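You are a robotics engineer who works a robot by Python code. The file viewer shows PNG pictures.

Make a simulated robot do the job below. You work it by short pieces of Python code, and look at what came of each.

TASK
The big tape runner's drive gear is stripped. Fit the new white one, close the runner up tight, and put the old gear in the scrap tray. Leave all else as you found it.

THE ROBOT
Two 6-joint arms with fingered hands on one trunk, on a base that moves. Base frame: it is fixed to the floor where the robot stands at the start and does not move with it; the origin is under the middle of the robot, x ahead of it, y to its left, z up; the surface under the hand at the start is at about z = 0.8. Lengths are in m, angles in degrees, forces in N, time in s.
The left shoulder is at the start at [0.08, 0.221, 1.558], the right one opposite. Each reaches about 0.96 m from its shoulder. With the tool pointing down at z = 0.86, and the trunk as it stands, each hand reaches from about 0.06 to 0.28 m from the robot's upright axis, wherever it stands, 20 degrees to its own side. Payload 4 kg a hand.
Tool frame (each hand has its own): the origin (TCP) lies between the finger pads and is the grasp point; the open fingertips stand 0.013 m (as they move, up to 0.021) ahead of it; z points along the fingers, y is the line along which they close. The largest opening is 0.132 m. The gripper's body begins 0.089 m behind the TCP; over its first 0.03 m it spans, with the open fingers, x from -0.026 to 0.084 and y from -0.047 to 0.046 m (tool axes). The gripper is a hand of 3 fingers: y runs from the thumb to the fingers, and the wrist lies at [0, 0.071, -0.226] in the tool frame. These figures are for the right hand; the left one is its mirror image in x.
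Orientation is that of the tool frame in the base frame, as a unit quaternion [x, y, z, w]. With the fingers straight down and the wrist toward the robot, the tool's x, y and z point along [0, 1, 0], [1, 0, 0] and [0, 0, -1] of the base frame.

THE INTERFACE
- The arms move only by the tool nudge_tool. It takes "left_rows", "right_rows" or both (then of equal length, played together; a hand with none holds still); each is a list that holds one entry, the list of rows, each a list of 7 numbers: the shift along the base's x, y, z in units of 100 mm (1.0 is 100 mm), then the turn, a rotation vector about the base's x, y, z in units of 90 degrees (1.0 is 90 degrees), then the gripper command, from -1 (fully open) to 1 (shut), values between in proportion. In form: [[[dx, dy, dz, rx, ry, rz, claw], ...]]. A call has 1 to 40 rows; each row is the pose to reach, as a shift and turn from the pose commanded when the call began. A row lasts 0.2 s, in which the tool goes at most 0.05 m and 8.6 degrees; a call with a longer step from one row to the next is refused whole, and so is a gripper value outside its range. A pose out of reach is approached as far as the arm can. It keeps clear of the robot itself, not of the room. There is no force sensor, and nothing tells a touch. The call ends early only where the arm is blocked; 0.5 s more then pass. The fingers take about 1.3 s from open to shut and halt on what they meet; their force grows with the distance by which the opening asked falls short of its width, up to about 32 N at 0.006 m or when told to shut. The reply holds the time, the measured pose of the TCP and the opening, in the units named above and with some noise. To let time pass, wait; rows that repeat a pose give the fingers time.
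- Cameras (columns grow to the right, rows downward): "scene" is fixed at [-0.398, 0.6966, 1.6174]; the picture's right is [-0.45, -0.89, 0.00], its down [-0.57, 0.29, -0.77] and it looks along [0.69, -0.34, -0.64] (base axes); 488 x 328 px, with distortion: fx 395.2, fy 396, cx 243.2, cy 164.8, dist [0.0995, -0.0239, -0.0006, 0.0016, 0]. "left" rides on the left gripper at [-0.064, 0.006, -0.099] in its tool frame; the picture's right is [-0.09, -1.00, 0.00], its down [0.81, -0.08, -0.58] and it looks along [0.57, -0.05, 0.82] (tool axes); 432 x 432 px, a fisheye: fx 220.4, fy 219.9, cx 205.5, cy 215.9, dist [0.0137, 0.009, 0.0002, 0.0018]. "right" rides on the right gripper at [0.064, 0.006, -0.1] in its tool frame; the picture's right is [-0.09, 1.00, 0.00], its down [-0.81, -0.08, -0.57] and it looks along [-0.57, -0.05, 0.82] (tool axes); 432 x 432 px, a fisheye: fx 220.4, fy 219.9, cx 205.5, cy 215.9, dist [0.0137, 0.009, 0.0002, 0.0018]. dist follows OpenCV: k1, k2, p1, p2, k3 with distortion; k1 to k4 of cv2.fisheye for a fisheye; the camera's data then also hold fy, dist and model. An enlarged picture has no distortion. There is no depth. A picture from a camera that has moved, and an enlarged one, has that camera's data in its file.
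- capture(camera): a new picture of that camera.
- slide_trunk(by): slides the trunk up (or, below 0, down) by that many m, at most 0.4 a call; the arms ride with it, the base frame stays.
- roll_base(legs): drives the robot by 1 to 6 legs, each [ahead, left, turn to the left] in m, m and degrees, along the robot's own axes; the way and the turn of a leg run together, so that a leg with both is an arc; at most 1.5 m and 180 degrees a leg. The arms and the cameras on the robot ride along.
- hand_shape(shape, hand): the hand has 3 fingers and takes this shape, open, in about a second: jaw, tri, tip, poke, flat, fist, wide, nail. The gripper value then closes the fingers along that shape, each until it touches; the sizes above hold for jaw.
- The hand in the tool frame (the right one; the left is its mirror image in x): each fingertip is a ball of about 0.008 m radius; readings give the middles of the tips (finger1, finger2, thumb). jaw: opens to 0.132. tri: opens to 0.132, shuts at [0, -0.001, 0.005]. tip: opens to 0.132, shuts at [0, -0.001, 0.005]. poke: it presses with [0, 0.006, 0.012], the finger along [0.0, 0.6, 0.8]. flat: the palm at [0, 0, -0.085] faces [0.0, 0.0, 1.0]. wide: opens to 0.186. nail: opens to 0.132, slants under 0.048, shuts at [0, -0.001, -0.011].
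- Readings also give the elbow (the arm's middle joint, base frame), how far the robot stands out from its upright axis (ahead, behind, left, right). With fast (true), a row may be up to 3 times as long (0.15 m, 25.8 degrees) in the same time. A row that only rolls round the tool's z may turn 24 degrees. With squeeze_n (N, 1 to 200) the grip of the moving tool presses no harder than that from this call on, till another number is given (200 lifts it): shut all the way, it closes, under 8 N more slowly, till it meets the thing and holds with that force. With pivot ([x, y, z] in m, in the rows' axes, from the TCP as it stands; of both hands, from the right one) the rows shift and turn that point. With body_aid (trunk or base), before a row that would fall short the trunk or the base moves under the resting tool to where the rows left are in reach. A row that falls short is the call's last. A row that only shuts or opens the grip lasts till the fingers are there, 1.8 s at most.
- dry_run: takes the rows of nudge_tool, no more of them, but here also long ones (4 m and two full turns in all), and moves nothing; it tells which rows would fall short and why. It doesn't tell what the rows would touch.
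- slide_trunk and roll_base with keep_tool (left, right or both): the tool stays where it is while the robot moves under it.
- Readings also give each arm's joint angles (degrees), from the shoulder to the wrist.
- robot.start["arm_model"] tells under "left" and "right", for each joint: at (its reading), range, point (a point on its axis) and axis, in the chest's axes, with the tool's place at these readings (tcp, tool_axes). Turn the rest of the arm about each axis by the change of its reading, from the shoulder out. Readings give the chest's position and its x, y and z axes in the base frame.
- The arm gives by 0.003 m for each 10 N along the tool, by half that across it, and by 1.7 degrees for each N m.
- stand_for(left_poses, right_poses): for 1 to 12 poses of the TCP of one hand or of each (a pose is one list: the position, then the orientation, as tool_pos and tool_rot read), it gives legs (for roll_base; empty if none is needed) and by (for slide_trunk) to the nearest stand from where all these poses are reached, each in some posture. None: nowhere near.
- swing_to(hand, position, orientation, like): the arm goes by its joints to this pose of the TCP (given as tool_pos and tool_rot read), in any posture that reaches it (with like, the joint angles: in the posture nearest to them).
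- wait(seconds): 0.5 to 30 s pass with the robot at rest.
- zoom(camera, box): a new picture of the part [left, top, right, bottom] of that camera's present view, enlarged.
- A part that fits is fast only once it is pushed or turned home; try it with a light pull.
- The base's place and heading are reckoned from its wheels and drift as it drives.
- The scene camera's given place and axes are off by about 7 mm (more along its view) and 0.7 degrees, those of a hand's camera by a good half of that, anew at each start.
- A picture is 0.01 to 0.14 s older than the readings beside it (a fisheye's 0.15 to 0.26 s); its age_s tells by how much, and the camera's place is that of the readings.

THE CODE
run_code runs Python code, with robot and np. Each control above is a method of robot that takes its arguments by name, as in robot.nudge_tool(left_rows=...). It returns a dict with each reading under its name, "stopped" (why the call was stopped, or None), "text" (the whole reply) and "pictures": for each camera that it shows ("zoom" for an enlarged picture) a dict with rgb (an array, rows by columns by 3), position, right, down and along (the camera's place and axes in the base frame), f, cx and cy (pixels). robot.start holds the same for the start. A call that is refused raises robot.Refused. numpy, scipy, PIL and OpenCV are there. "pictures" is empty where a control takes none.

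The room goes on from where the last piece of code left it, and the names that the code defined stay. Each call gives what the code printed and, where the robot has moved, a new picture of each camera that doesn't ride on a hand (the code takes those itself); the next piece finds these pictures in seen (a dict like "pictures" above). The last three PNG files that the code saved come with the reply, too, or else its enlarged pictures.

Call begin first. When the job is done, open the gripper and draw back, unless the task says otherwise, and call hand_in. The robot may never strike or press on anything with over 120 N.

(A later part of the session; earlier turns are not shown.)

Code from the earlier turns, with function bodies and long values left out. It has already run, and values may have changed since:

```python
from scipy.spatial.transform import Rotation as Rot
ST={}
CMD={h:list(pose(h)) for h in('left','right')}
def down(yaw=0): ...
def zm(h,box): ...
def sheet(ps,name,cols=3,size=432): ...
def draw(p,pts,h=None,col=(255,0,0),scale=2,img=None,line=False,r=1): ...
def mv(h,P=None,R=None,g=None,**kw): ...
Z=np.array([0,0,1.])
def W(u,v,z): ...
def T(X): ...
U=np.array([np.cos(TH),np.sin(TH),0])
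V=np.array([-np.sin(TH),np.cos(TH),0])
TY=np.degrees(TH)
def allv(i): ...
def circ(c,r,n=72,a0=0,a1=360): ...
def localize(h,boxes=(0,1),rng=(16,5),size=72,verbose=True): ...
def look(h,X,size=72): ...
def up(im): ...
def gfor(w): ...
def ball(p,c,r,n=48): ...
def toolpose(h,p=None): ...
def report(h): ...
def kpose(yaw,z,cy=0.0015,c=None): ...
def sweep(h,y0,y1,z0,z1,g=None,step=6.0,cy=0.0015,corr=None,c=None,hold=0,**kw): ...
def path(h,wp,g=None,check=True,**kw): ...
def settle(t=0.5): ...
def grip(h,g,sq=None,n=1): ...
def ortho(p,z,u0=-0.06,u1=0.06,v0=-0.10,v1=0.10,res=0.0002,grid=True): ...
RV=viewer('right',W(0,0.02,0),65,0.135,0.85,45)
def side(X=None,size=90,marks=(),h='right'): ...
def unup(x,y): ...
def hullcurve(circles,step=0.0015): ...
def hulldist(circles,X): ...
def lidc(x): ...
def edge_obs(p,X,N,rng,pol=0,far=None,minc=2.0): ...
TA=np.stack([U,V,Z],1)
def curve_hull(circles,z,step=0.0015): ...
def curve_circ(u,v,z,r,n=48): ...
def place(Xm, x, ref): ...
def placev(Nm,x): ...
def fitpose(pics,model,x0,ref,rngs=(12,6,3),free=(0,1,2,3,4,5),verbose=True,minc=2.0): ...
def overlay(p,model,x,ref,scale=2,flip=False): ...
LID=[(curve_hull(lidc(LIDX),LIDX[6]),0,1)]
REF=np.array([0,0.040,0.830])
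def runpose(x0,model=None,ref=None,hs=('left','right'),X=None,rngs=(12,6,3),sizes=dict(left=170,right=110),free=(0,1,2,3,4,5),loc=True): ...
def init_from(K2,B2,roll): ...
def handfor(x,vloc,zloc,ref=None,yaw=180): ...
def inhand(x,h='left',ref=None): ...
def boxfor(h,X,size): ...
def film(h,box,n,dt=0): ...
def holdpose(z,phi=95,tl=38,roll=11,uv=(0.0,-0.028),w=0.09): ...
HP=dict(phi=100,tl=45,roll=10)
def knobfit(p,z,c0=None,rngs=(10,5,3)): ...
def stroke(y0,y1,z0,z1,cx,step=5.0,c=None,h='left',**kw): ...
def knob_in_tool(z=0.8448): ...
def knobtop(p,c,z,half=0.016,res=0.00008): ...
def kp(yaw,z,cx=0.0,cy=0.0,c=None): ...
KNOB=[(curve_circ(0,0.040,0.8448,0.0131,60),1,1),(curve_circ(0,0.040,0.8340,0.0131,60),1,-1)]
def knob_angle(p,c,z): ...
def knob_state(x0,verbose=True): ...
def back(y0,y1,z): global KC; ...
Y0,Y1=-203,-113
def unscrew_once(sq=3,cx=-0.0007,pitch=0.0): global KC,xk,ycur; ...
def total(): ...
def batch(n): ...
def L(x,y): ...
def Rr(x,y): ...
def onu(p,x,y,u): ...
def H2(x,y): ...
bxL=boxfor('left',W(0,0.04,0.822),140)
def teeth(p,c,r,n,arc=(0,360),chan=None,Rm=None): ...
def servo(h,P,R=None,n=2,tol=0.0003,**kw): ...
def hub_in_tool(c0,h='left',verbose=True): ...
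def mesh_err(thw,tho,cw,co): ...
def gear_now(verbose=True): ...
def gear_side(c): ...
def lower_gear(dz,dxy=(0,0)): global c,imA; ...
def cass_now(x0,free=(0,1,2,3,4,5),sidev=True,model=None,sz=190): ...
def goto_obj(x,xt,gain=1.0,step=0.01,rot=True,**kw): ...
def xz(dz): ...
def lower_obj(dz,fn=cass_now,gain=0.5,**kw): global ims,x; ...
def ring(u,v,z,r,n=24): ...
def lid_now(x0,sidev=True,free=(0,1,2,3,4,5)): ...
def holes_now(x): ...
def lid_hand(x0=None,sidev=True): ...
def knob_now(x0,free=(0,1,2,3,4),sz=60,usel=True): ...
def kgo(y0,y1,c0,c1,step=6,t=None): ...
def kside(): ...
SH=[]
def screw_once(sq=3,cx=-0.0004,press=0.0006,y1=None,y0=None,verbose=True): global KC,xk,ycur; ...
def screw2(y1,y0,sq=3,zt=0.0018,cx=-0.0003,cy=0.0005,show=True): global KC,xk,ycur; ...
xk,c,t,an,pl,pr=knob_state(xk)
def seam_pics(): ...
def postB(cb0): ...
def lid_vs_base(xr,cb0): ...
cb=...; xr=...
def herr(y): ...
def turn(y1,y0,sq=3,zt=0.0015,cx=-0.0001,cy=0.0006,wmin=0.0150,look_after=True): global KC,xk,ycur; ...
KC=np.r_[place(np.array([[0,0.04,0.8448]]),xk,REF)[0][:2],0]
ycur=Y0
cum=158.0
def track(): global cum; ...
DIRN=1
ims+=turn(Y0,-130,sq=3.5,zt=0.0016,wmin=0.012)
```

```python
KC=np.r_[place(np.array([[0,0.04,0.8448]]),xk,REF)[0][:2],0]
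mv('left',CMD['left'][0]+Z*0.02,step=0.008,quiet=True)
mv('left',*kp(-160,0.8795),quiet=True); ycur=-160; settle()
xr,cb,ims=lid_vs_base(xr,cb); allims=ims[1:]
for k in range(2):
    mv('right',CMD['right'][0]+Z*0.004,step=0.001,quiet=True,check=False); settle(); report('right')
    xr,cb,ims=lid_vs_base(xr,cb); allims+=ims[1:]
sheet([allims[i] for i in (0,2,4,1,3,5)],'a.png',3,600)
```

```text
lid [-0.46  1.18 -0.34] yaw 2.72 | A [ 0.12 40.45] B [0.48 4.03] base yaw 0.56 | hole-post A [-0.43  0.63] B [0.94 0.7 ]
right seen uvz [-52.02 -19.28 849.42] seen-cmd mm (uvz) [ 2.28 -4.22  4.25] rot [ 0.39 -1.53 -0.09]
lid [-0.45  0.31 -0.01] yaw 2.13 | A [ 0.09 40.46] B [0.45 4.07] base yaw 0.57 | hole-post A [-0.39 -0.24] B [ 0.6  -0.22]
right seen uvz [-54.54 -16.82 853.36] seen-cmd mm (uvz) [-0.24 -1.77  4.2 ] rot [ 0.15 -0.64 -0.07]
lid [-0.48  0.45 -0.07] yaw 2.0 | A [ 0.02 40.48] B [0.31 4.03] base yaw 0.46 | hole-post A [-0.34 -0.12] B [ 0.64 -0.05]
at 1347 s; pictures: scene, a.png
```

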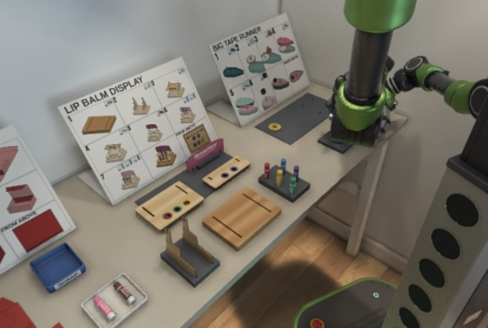

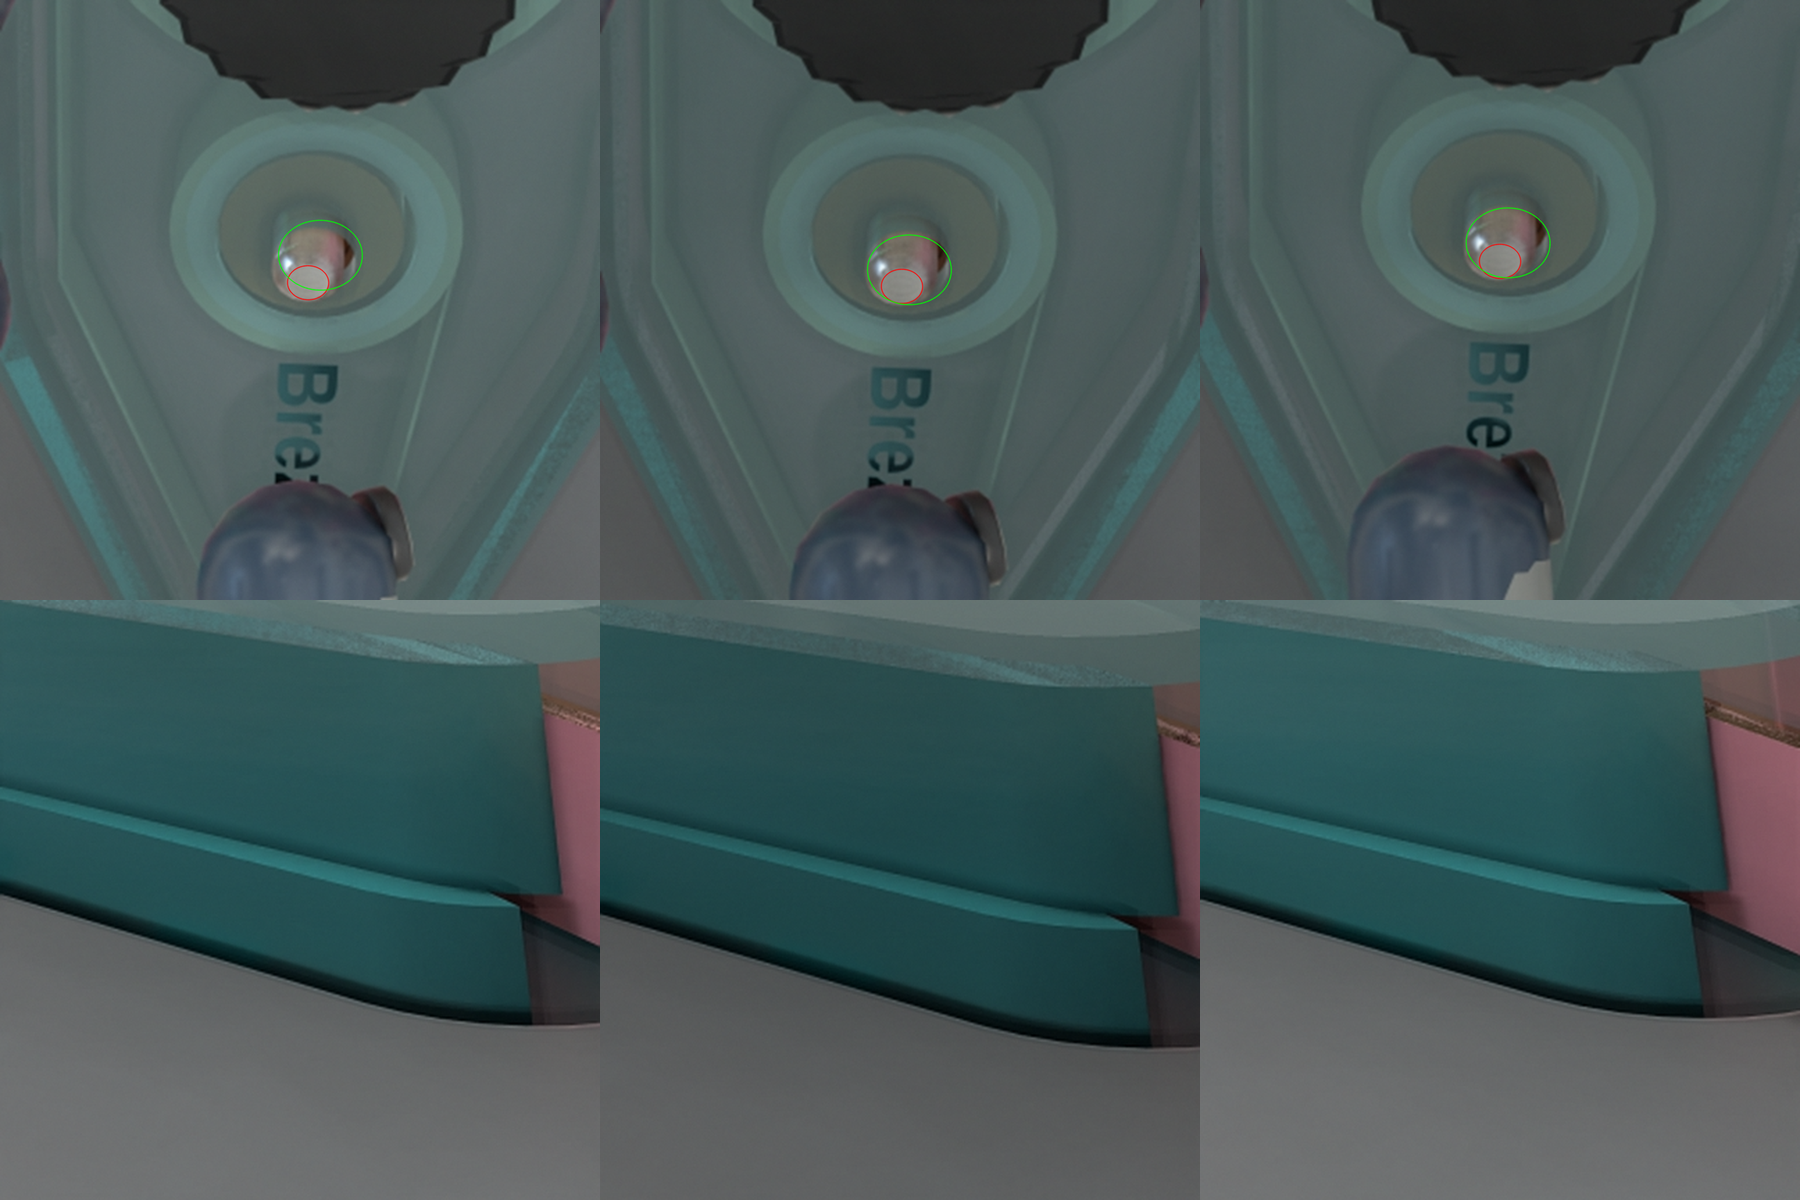

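```python
mv('right',*holdpose(0.848,**HP),step=0.004,quiet=True)
mv('right',*holdpose(0.875,**HP),step=0.01)
mv('right',RV[0]+Z*0.02,RV[1],g=-1,step=0.02,astep=5,quiet=True)
mv('right',*RV); settle()
mv('left',W(-0.005,-0.035,0.875),down(TY+180),g=gfor(0.07)); settle()
def lvb(xr,cb0):
    localize('left',verbose=False); localize('right',verbose=False)
    pl=look('left',W(0,0.015,0.8302),200); pr=look('right',W(0,0.0,0.822),125)
    xr=fitpose([pl,pr],LID,xr,REF,rngs=(4,3),free=(0,1,2,5),verbose=False)
    ck0=place(np.array([[0,0.04,0.8448]]),xk,REF)[0]
    pk=look('left',ck0,70); x_=fitpose([pk],KNOB[:1],xk,REF,rngs=(10,5,3),free=(0,1),verbose=False); ck=place(np.array([[0,0.04,0.8448]]),x_,REF)[0]
    cb,pb=postB(cb0)
    hA=place(np.array([[0.00015,0.0399,0.8302]]),xr,REF)[0]; hB=place(np.array([[0.00015,0.0035,0.8302]]),xr,REF)[0]
    d=T(ck)-T(cb); yb=np.degrees(np.arctan2(-d[0],d[1]))
    print('lid',(xr[:3]*1000).round(2),'yaw',np.degrees(xr[5]).round(2),'| A',(T(ck)*1000).round(2)[:2],'B',(T(cb)*1000).round(2)[:2],'base yaw',round(yb,2),'| hole-post A',((hA-ck)@TA*1000).round(2)[:2],'B',((hB-cb)@TA*1000).round(2)[:2])
    ib=draw(pb,circ(cb,0.0017),line=True); ib=draw(pb,circ(hB,0.0035),img=ib,line=True,col=(0,255,0))
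    return xr,cb,[overlay(pl,LID,xr,REF),ib,up(look('right',W(-0.011,-0.048,0.817),36))]
xr,cb,ims=lvb(xr,cb)
sheet(ims,'a.png',3,600)
out=T(place(LID[0][0][0],xr,REF)) if False else np.array([T(q) for q in place(LID[0][0][0],xr,REF)])
us=np.arange(0.04,0,-0.00005); dmin=np.array([np.hypot(out[:,0]-u,out[:,1]+0.035).min() for u in us]); uc=us[np.argmax(dmin<0.008)]; print('thumb ball centre at contact u=',uc)
```

```text
right at [ 0.4166 -0.1589  0.8867] err mm [ 0.3 -0.6 -0.5] rot err [-0.08  0.03  0.25] w 0.0908 t 1349.0
right at [ 0.3969 -0.2293  0.8497] err mm [ 2.   0.5 -0.3] rot err [-0.21  0.08  0.17] w 0.1319 t 1352.0
left at [ 0.4691 -0.1602  0.8783] err mm [2.4 0.5 3.3] rot err [ 0.25 -0.04 -0.11] w 0.069 t 1353.6
lid [-0.2   0.73 -0.02] yaw 1.82 | A [ 0.16 40.71] B [1.12 3.08] base yaw 1.46 | hole-post A [-0.2  -0.07] B [-0.    1.18]
thumb ball centre at contact u= 0.02739999999999964
at 1354 s; pictures: scene, a.png
```

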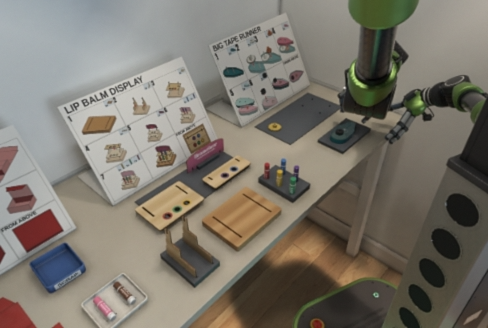

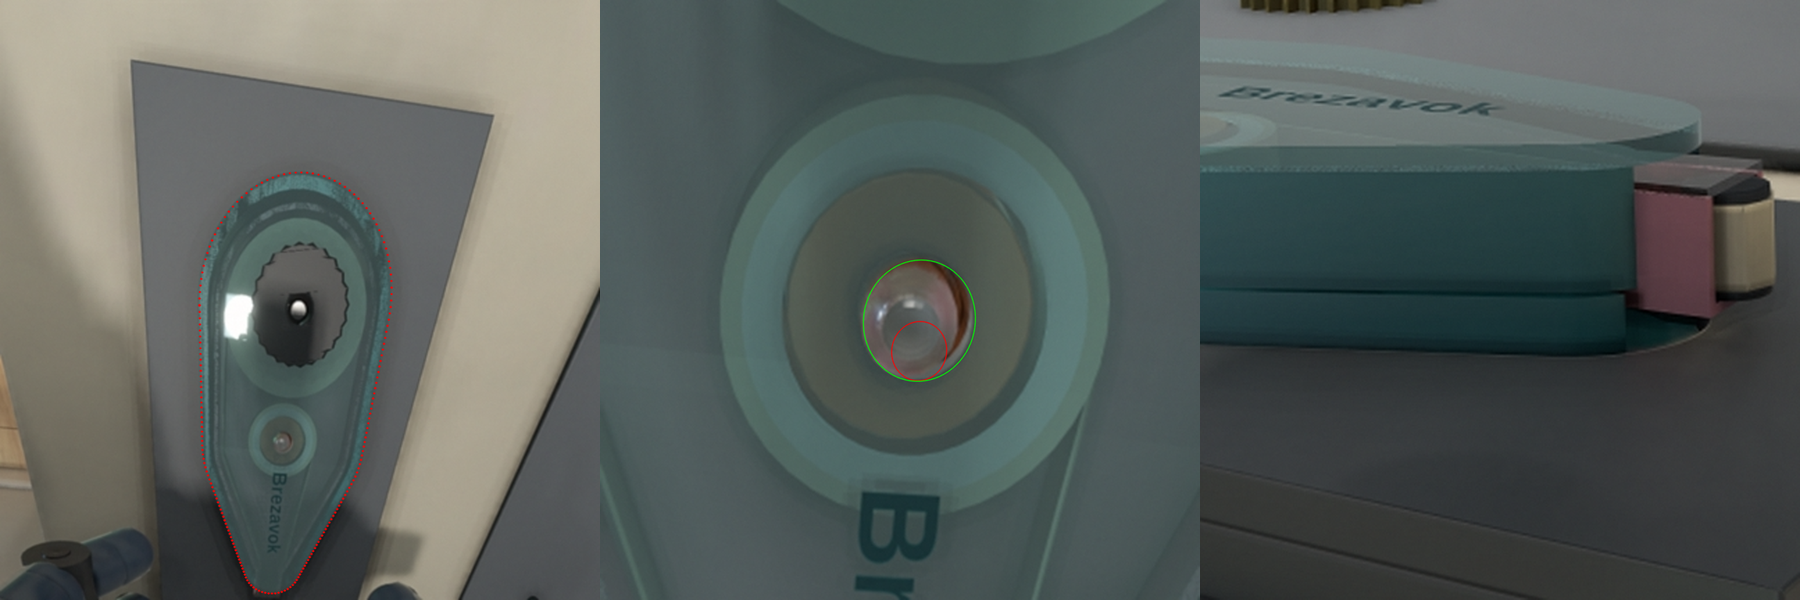

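```python
cb=W(0.00045,0.0042,0.833)
mv('left',W(-0.0135,-0.035,0.85),quiet=True)
mv('left',W(-0.0135,-0.035,0.8305),step=0.005); settle()
localize('left'); P,R=report('left'); print('thumb centre',T(P+R.apply(ST['left_fingertips'][2])))
xr,cb_,ims=lvb(xr,cb)
th=T(P+R.apply([0,-0.044,0.004])); gap=th[0]-uc; print('gap',gap)
mv('left',CMD['left'][0]-U*(gap+0.0004),step=0.0007,quiet=True,check=False); settle()
xr,cb_,ims2=lvb(xr,cb); report('left')
sheet(ims+ims2,'a.png',3,600)
```

```text
left at [ 0.4583 -0.162   0.8343] err mm [-0.4  1.7  3.8] rot err [ 0.19 -0.13 -0.11] w 0.069 t 1356.4
loc left edges 8 e [ 0.11  0.15  0.89 -1.55 -0.18  0.47] med mrad 0.04
left seen uvz [-12.71 -34.19 833.86] seen-cmd mm (uvz) [0.79 0.81 3.36] rot [ 0.14 -0.15 -0.05]
thumb centre [ 0.0305 -0.034   0.83  ]
lid [-0.3   0.87  0.08] yaw 1.94 | A [ 0.21 40.87] B [0.43 3.49] base yaw 0.33 | hole-post A [-0.36 -0.09] B [0.65 0.91]
gap 0.003906343818613572
lid [-0.36  1.03 -0.04] yaw 1.2 | A [ 0.11 40.88] B [0.41 3.5 ] base yaw 0.46 | hole-post A [-0.32  0.05] B [0.14 1.04]
left seen uvz [-16.24 -34.67 833.  ] seen-cmd mm (uvz) [1.57 0.33 2.5 ] rot [ 0.11 -0.15 -0.03]
at 1359 s; pictures: scene, a.png
```

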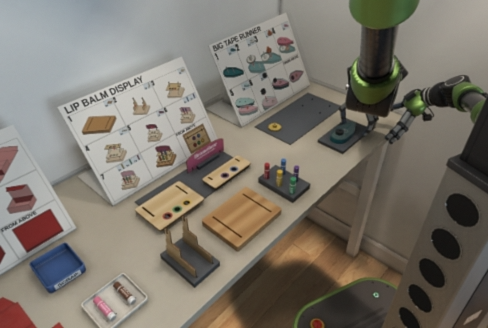

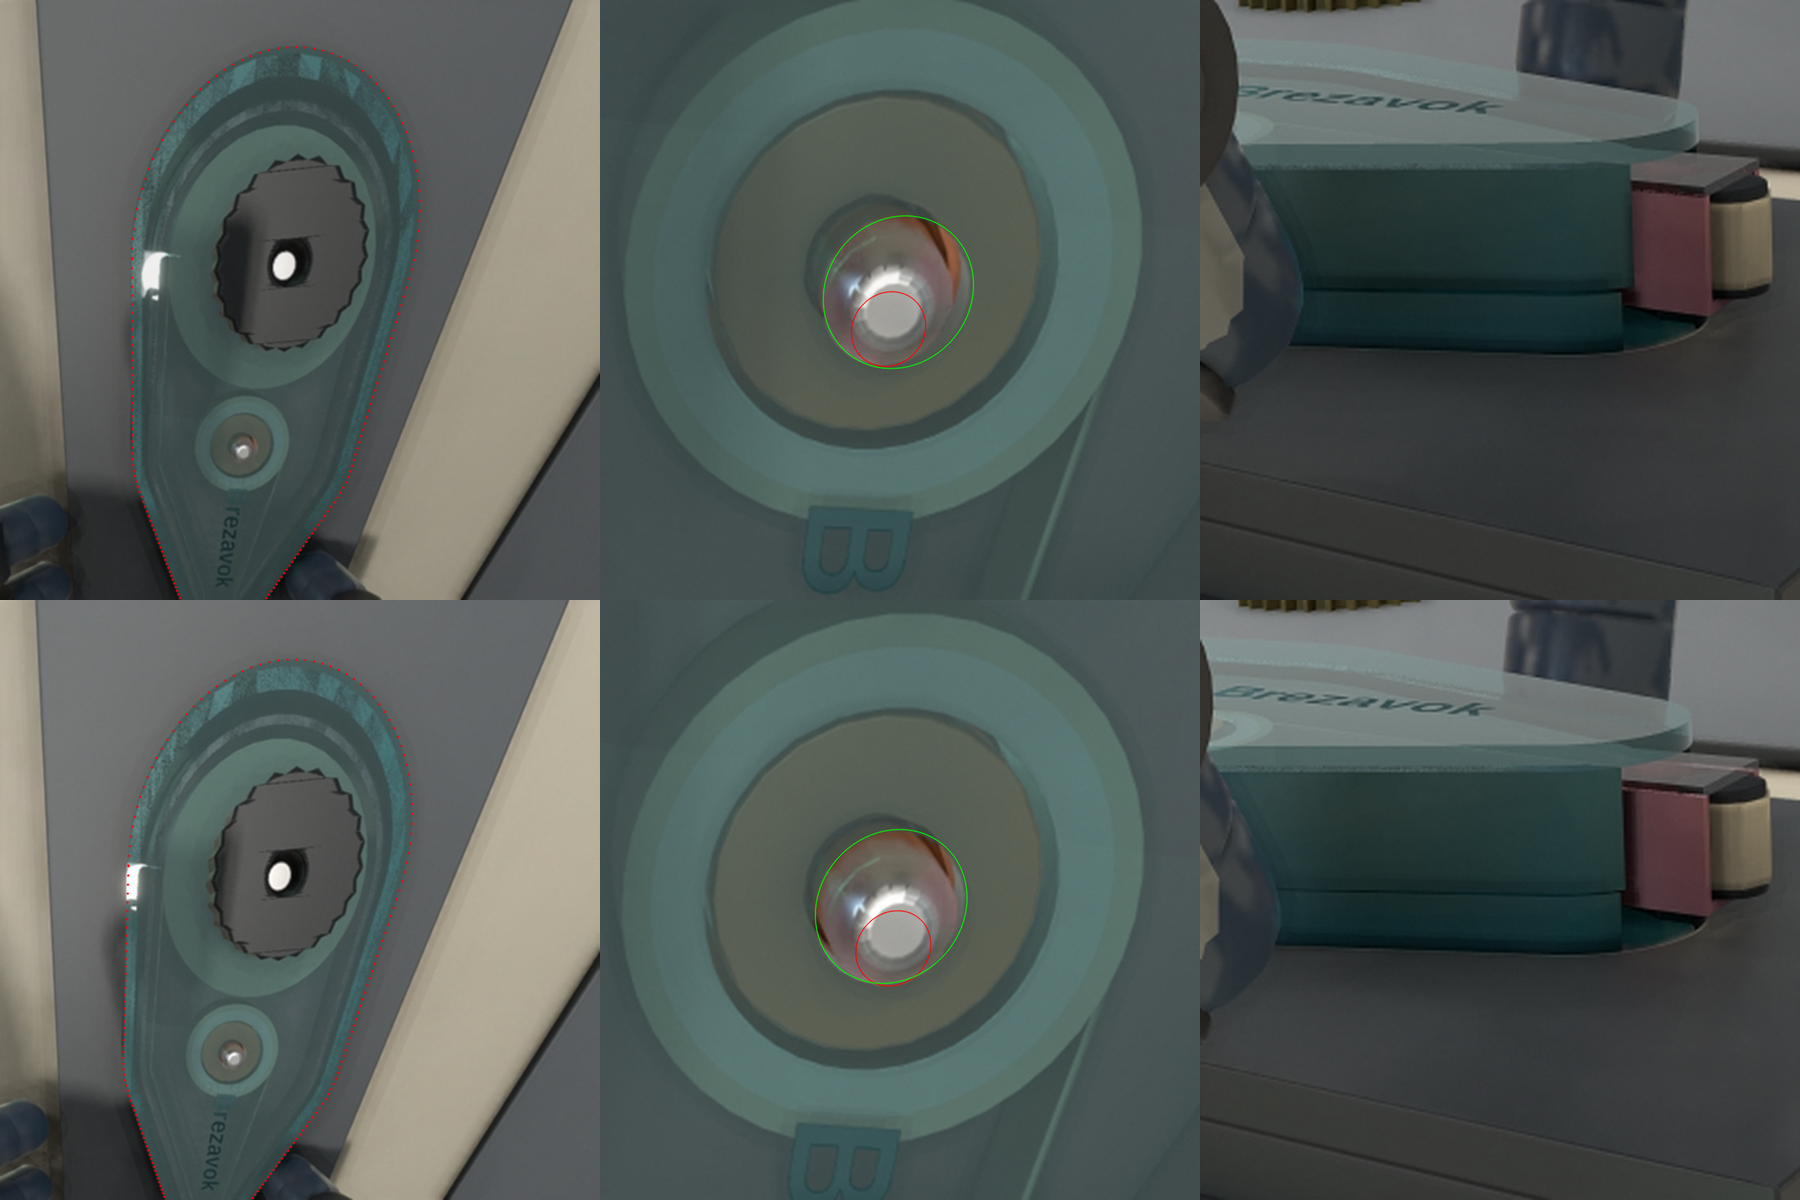

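```python
mv('left',CMD['left'][0]-U*0.0007,n=2,quiet=True,check=False); settle()
xr,cb_,ims2=lvb(xr,cb); report('left')
sheet(ims2,'a.png',3,600)
```

```text
lid [-0.3   1.28 -0.03] yaw 0.4 | A [ 0.   40.94] B [0.3  3.61] base yaw 0.46 | hole-post A [-0.15  0.23] B [-0.2   1.17]
left seen uvz [-17.18 -34.15 833.23] seen-cmd mm (uvz) [1.33 0.85 2.73] rot [ 0.11 -0.15 -0.02]
at 1360 s; pictures: scene, a.png
```

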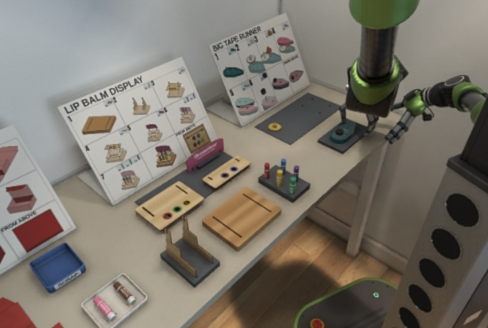

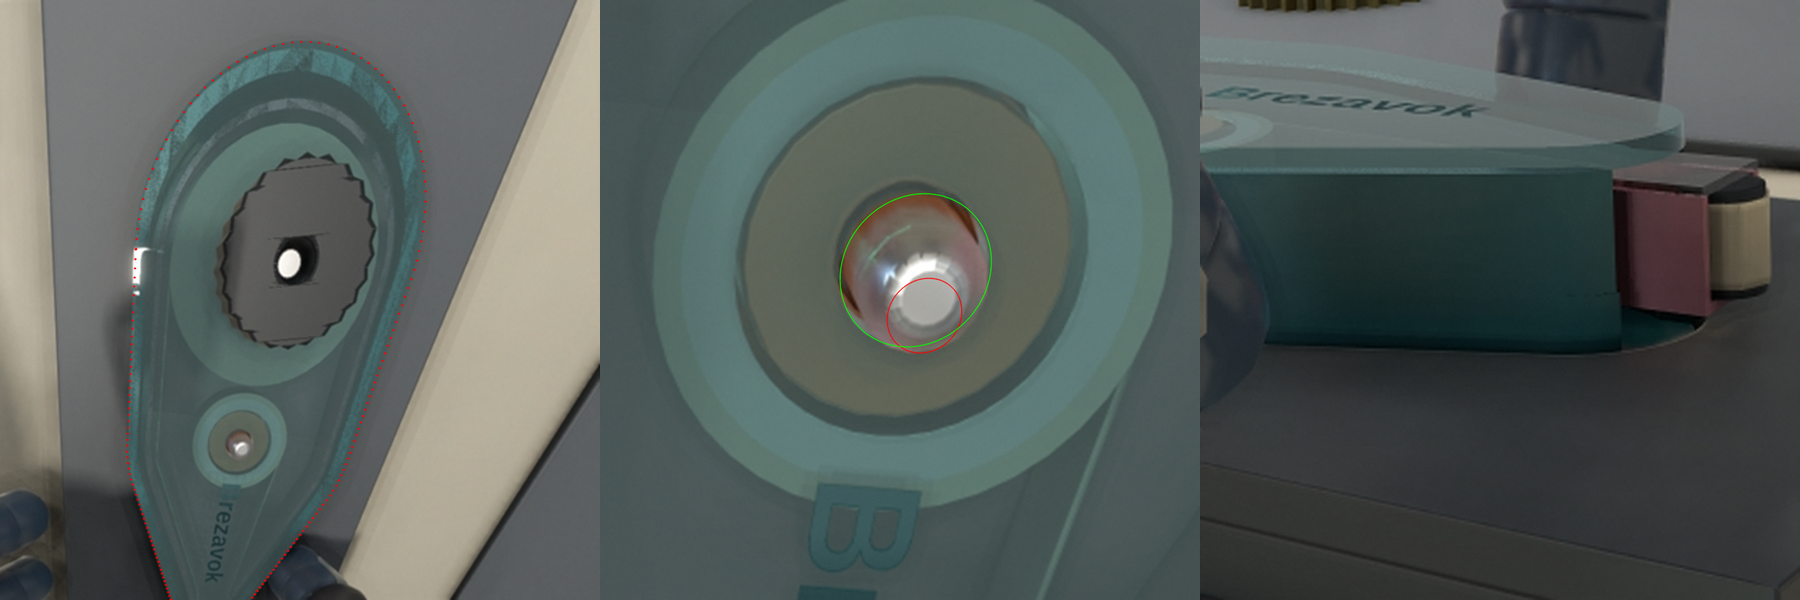

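```python
mv('left',CMD['left'][0]+U*0.004,step=0.002,quiet=True,check=False)
mv('left',CMD['left'][0]+Z*0.042,step=0.01,quiet=True)
xk[:2]=[0.0,0.00094]; xk[2]=0.0003
KC=np.r_[place(np.array([[0,0.04,0.8448]]),xk,REF)[0][:2],0]
mv('left',*kp(-150,0.872),g=gfor(0.038),quiet=True); ycur=-150
mv('left',*kp(-150,0.8455),step=0.006,quiet=True); settle()
DIRN=-1
ims=turn(-150,Y0,sq=2,zt=0.0022,wmin=0.0165); track()
ims.append(up(look('right',W(0,0.0,0.822),125)))
sheet(ims,'a.png',2,700)
```

```text
left grip 0.0229 [[-0.0115, 0.0177, 0.005], [0.0123, 0.0193, 0.0049], [0.0001, -0.0195, 0.004]] None
  start in tool [-0.3  1.2  2.6] end 0.0228 [[-0.0115, 0.0177, 0.005], [0.0123, 0.0193, 0.0049], [-0.0003, -0.0192, 0.0041]]
left grip 0.0381 [[-0.0124, 0.0263, 0.0051], [0.0127, 0.0274, 0.0046], [-0.0005, -0.0277, 0.0034]] None
knob uvz [-0.86  0.7   0.16] angle (72.0, 4.287203754653613) in tool [0.82 1.19 1.99]
   turned -28.0 cumulative 252.0
at 1374 s; pictures: scene, a.png
```

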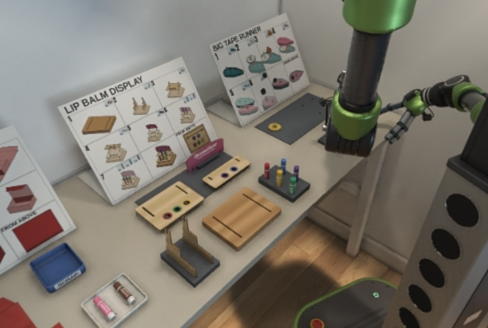

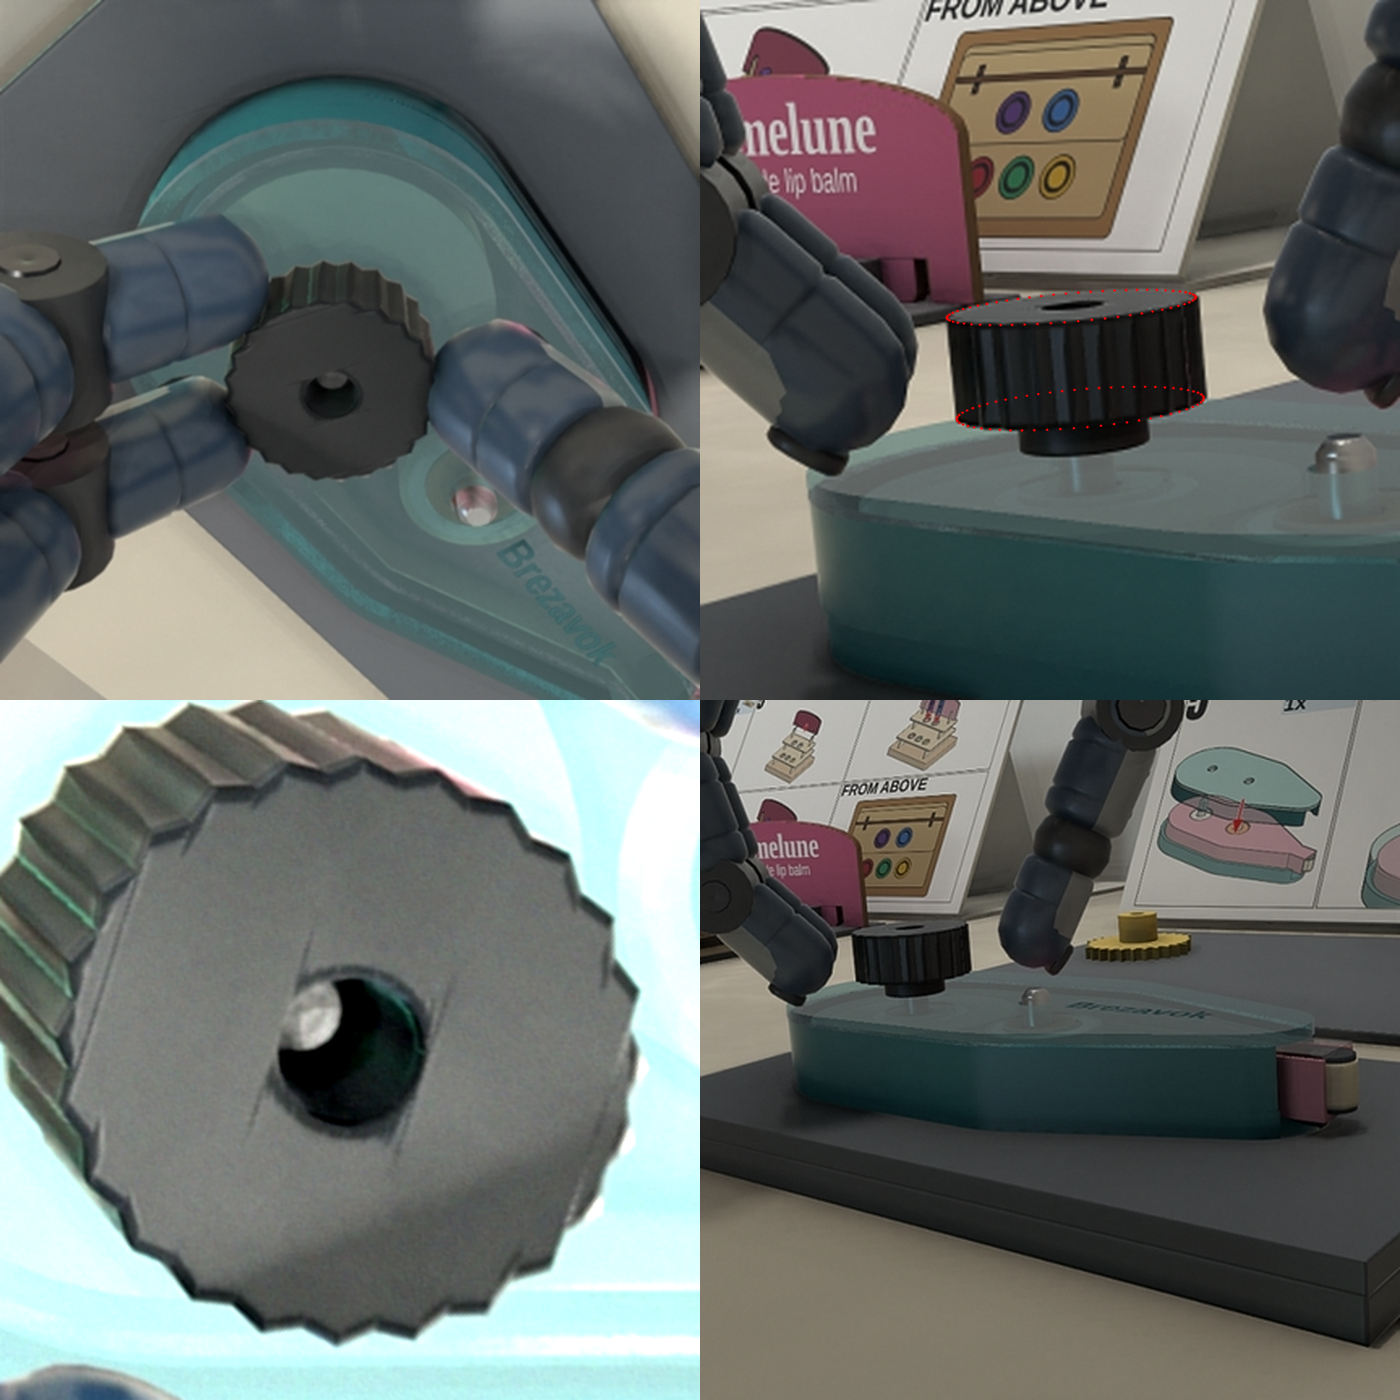

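```python
ims=turn(-155,Y0,sq=3,zt=0.0020,wmin=0.0165); d=track()
ims=ims[:2]+[up(look('right',W(0,0.0,0.822),125))]
if cum>200 and d<-10:
    i2=turn(-165,Y0,sq=3,zt=0.0020,wmin=0.0165); track(); ims+=i2[:2]+[up(look('right',W(0,0.0,0.822),125))]
sheet(ims,'a.png',3,600)
```

```text
left grip 0.0214 [[-0.0121, 0.0158, 0.005], [0.0115, 0.0169, 0.0058], [0.001, -0.0218, 0.0051]] None
  start in tool [-0.4  0.5  2.1] end 0.0215 [[-0.0113, 0.0169, 0.005], [0.0121, 0.0162, 0.0049], [0.0001, -0.0194, 0.0034]]
left grip 0.0377 [[-0.0119, 0.0265, 0.005], [0.0123, 0.0262, 0.0048], [0.0004, -0.0282, 0.0036]] None
knob uvz [-0.13  0.63  0.1 ] angle (37.0, 3.971680688372076) in tool [-0.69 -0.4   1.98]
   turned -35.0 cumulative 217.0
left grip 0.0193 [[-0.0115, 0.0179, 0.0059], [0.0122, 0.0183, 0.005], [-0.0002, -0.0178, 0.004]] None
  start in tool [-0.5  1.   2.2] end 0.0192 [[-0.012, 0.0179, 0.0044], [0.0122, 0.0183, 0.005], [-0.0002, -0.0178, 0.004]]
left grip 0.0356 [[-0.0125, 0.0271, 0.0058], [0.0123, 0.0269, 0.0049], [0.0003, -0.0286, 0.005]] None
knob uvz [-0.51  0.98  0.04] angle (12.0, 6.303273662472436) in tool [0.5  1.37 1.12]
   turned -25.0 cumulative 192.0
at 1395 s; pictures: scene, a.png
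```

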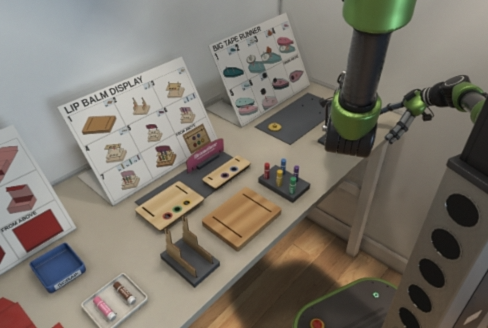

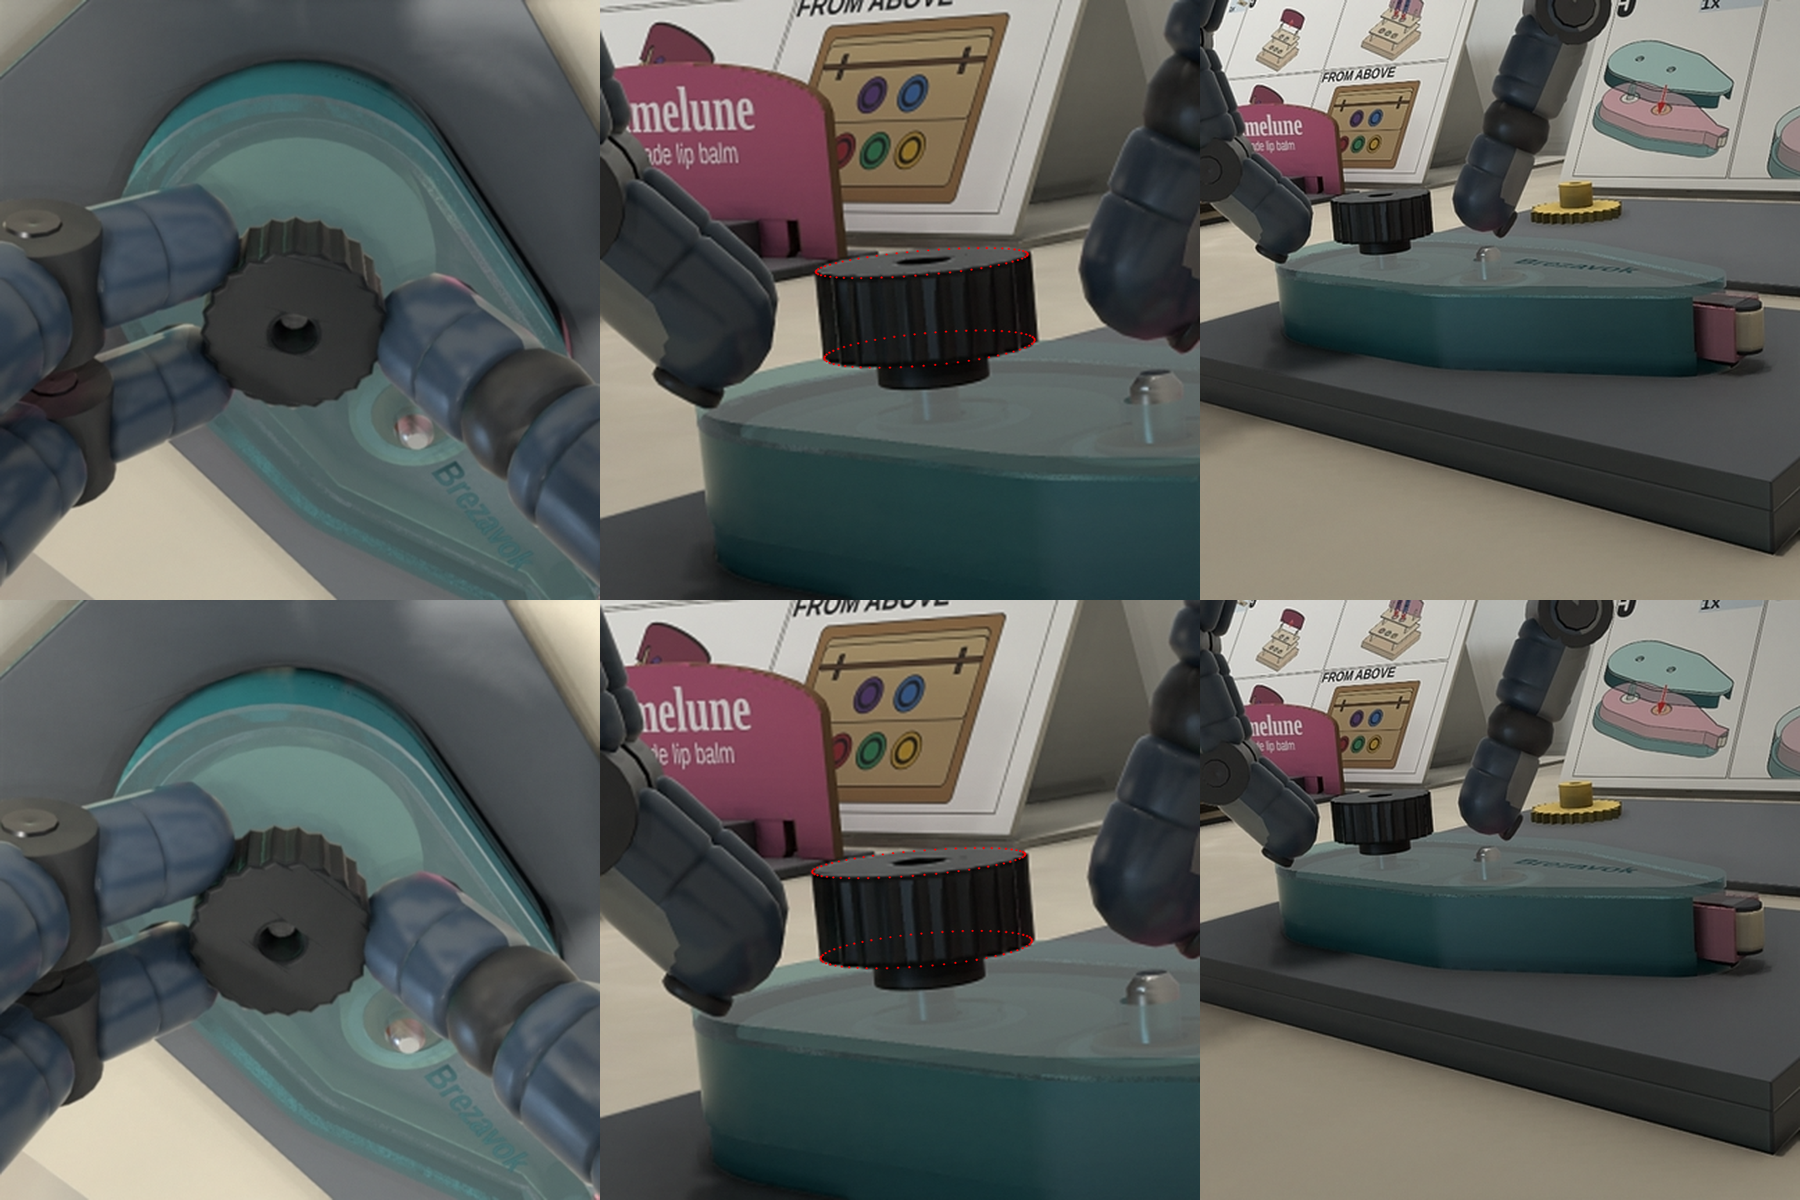

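```python
ims=turn(-165,Y0,sq=3.5,zt=0.0019,wmin=0.0165); d=track()
i1=up(look('right',W(-0.011,-0.048,0.817),36))
KC=np.r_[place(np.array([[0,0.04,0.8448]]),xk,REF)[0][:2],0]
mv('left',CMD['left'][0]+Z*0.02,step=0.008,quiet=True)
mv('left',*kp(-160,0.8795),quiet=True); ycur=-160; settle()
mv('right',RV[0]+Z*0.02,quiet=True)
mv('right',*holdpose(0.875,**HP),g=gfor(0.09),step=0.02,astep=5,quiet=True)
mv('right',*holdpose(0.850,**HP),step=0.006,quiet=True); settle()
xr[5]=0; xr,cb,i2=lid_vs_base(xr,W(-0.0005,0.0044,0.833))
for z,du in ((0.840,0),(0.835,-0.0005),(0.832,-0.001),(0.830,-0.0012)):
    P,R=holdpose(z,**HP); mv('right',P+U*du,R,step=0.002,quiet=True)
settle(); xr,cb,i3=lid_vs_base(xr,cb); report('right')
sheet([ims[0],i2[1],i2[2],i1,i3[1],i3[2]],'a.png',3,600)
```

```text
left grip 0.0174 [[-0.0124, 0.0164, 0.0048], [0.011, 0.0177, 0.0053], [-0.0002, -0.0181, 0.0048]] None
  start in tool [0.2 0.3 2.3] end 0.0129 [[-0.0111, 0.0124, 0.0049], [0.0124, 0.0157, 0.0059], [-0.0003, -0.0145, 0.004]]
left grip 0.0391 [[-0.0121, 0.0269, 0.0045], [0.0128, 0.0269, 0.006], [0.0002, -0.0278, 0.0042]] None
knob uvz [-0.9   0.55  0.02] angle (6.0, 5.856914776664435) in tool [1.84 0.39 2.13]
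   turned -6.0 cumulative 186.0
lid [-1.16  0.61 -0.28] yaw 0.67 | A [-0.79 39.98] B [-0.93  3.29] base yaw -0.22 | hole-post A [-0.21  0.54] B [0.35 0.83]
lid [-0.93  0.11 -0.14] yaw 0.17 | A [-0.58 39.83] B [-0.65  3.27] base yaw -0.11 | hole-post A [-0.2   0.18] B [-0.03  0.35]
right seen uvz [-50.92 -17.1  851.62] seen-cmd mm (uvz) [ 1.58 -2.04  9.46] rot [ 1.01 -2.74  0.2 ]
at 1417 s; pictures: scene, a.png
```

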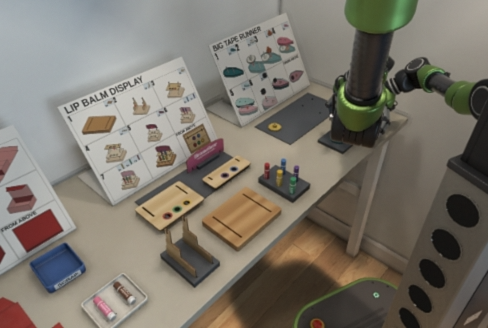

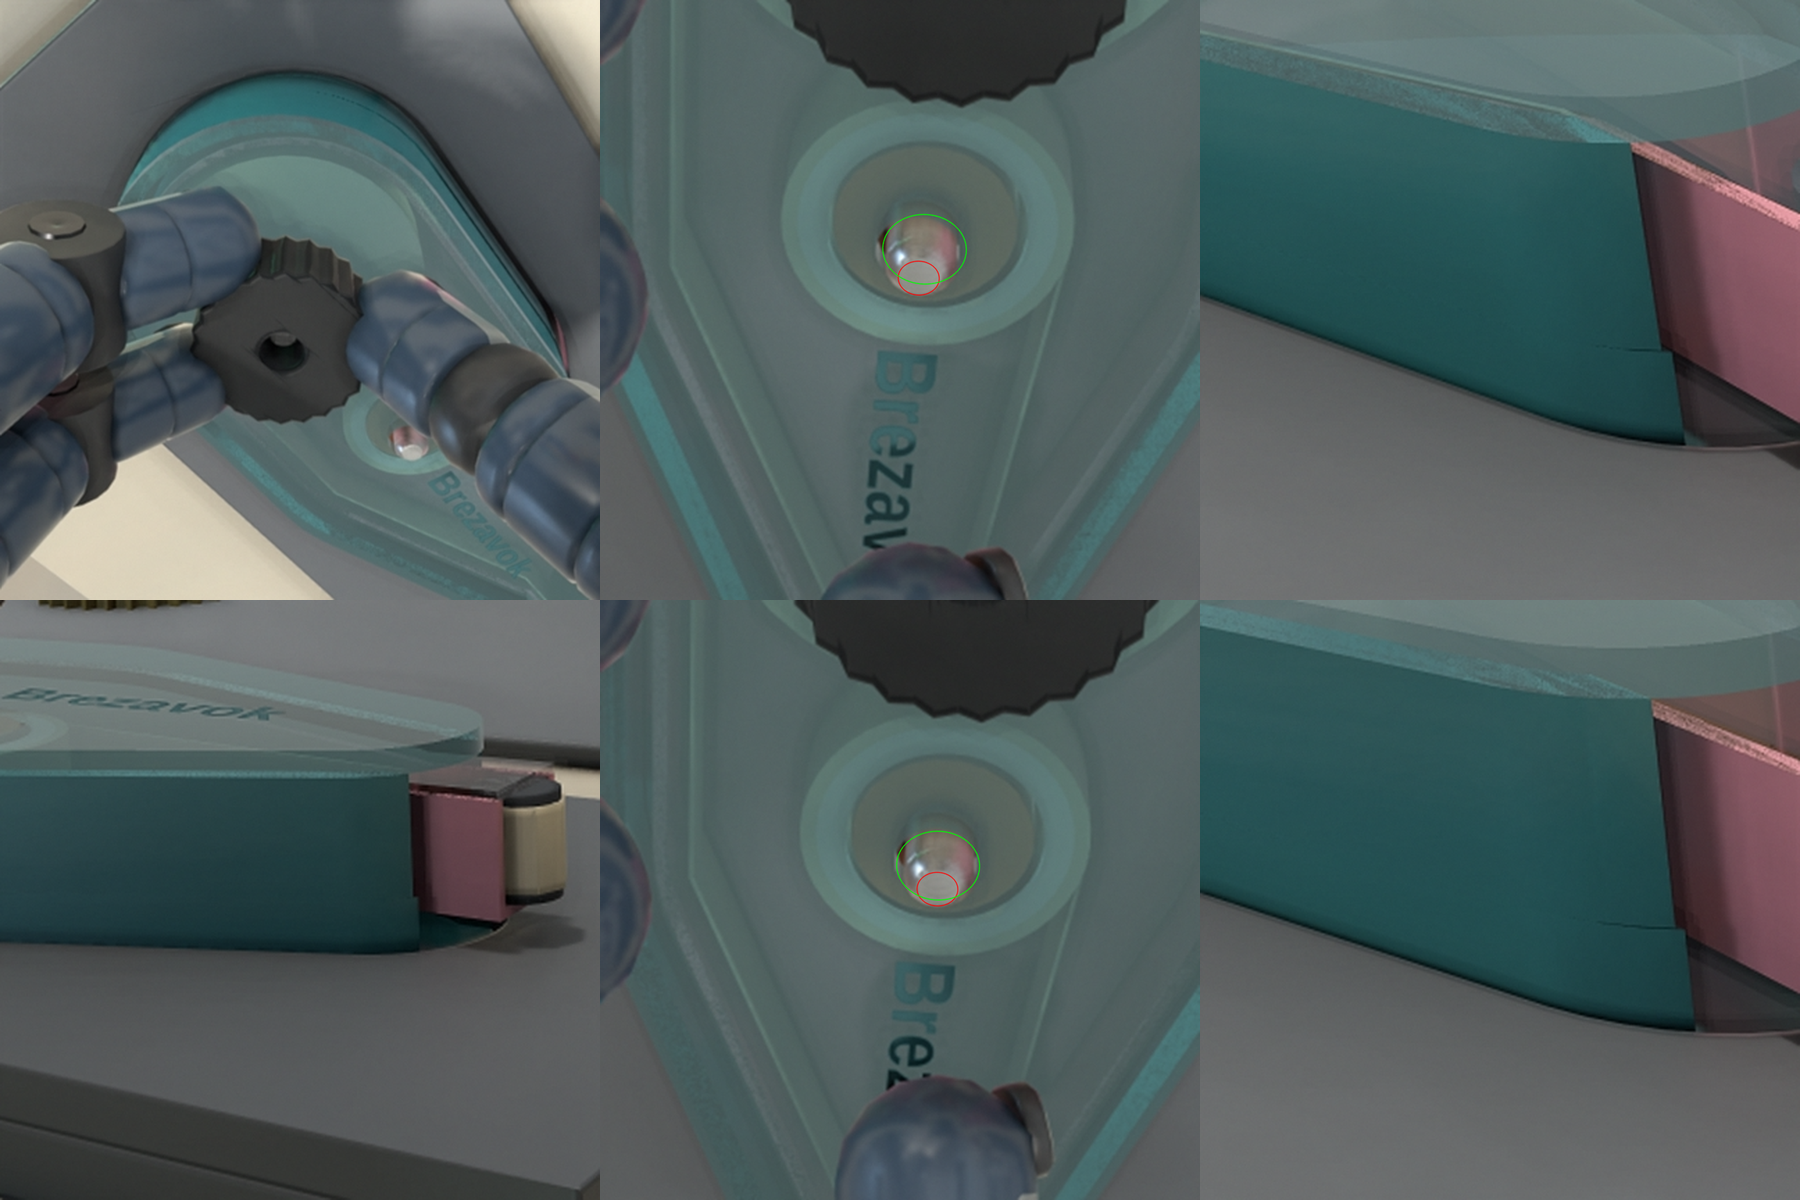

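```python
xk[:2]=[-0.00058,-0.0001]; xk[2]=0.0001
KC=np.r_[place(np.array([[0,0.04,0.8448]]),xk,REF)[0][:2],0]
mv('left',*kp(-160,0.8448),step=0.006,quiet=True); settle()
ims=turn(-160,Y0,sq=5,zt=0.0017,wmin=0.012); d=track()
ims+=turn(-160,Y0,sq=6,zt=0.0017,wmin=0.012); d=track()
sheet(ims,'a.png',3,600)
```

```text
left grip 0.0215 [[-0.0119, 0.0178, 0.0054], [0.0117, 0.0173, 0.005], [0.0, -0.0208, 0.004]] None
  start in tool [0.1 0.5 1.8] end 0.0094 [[-0.0124, 0.0206, 0.0064], [0.012, 0.0162, 0.0071], [0.0, -0.0145, 0.0064]]
left grip 0.037 [[-0.0113, 0.0267, 0.0045], [0.012, 0.0273, 0.0062], [0.0, -0.0282, 0.0043]] None
knob uvz [-0.45  0.63  0.13] angle (177.0, 6.422274005484462) in tool [0.53 0.82 1.83]
   turned -9.0 cumulative 177.0
left grip 0.0083 [[-0.0124, 0.0141, 0.0064], [0.0115, 0.0121, 0.0067], [0.0001, -0.0205, 0.0051]] None
deep grip
left grip 0.0389 [[-0.0119, 0.0276, 0.005], [0.012, 0.0268, 0.0044], [-0.0001, -0.0285, 0.0042]] None
left grip 0.008 [[-0.0121, 0.0157, 0.0078], [0.0126, 0.0141, 0.0071], [-0.0004, -0.0167, 0.0061]] None
deep grip
left grip 0.0389 [[-0.0121, 0.0268, 0.0053], [0.0122, 0.0268, 0.0056], [-0.0003, -0.0282, 0.0042]] None
   turned -0.0 cumulative 177.0
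at 1458 s; pictures: scene, a.png
```

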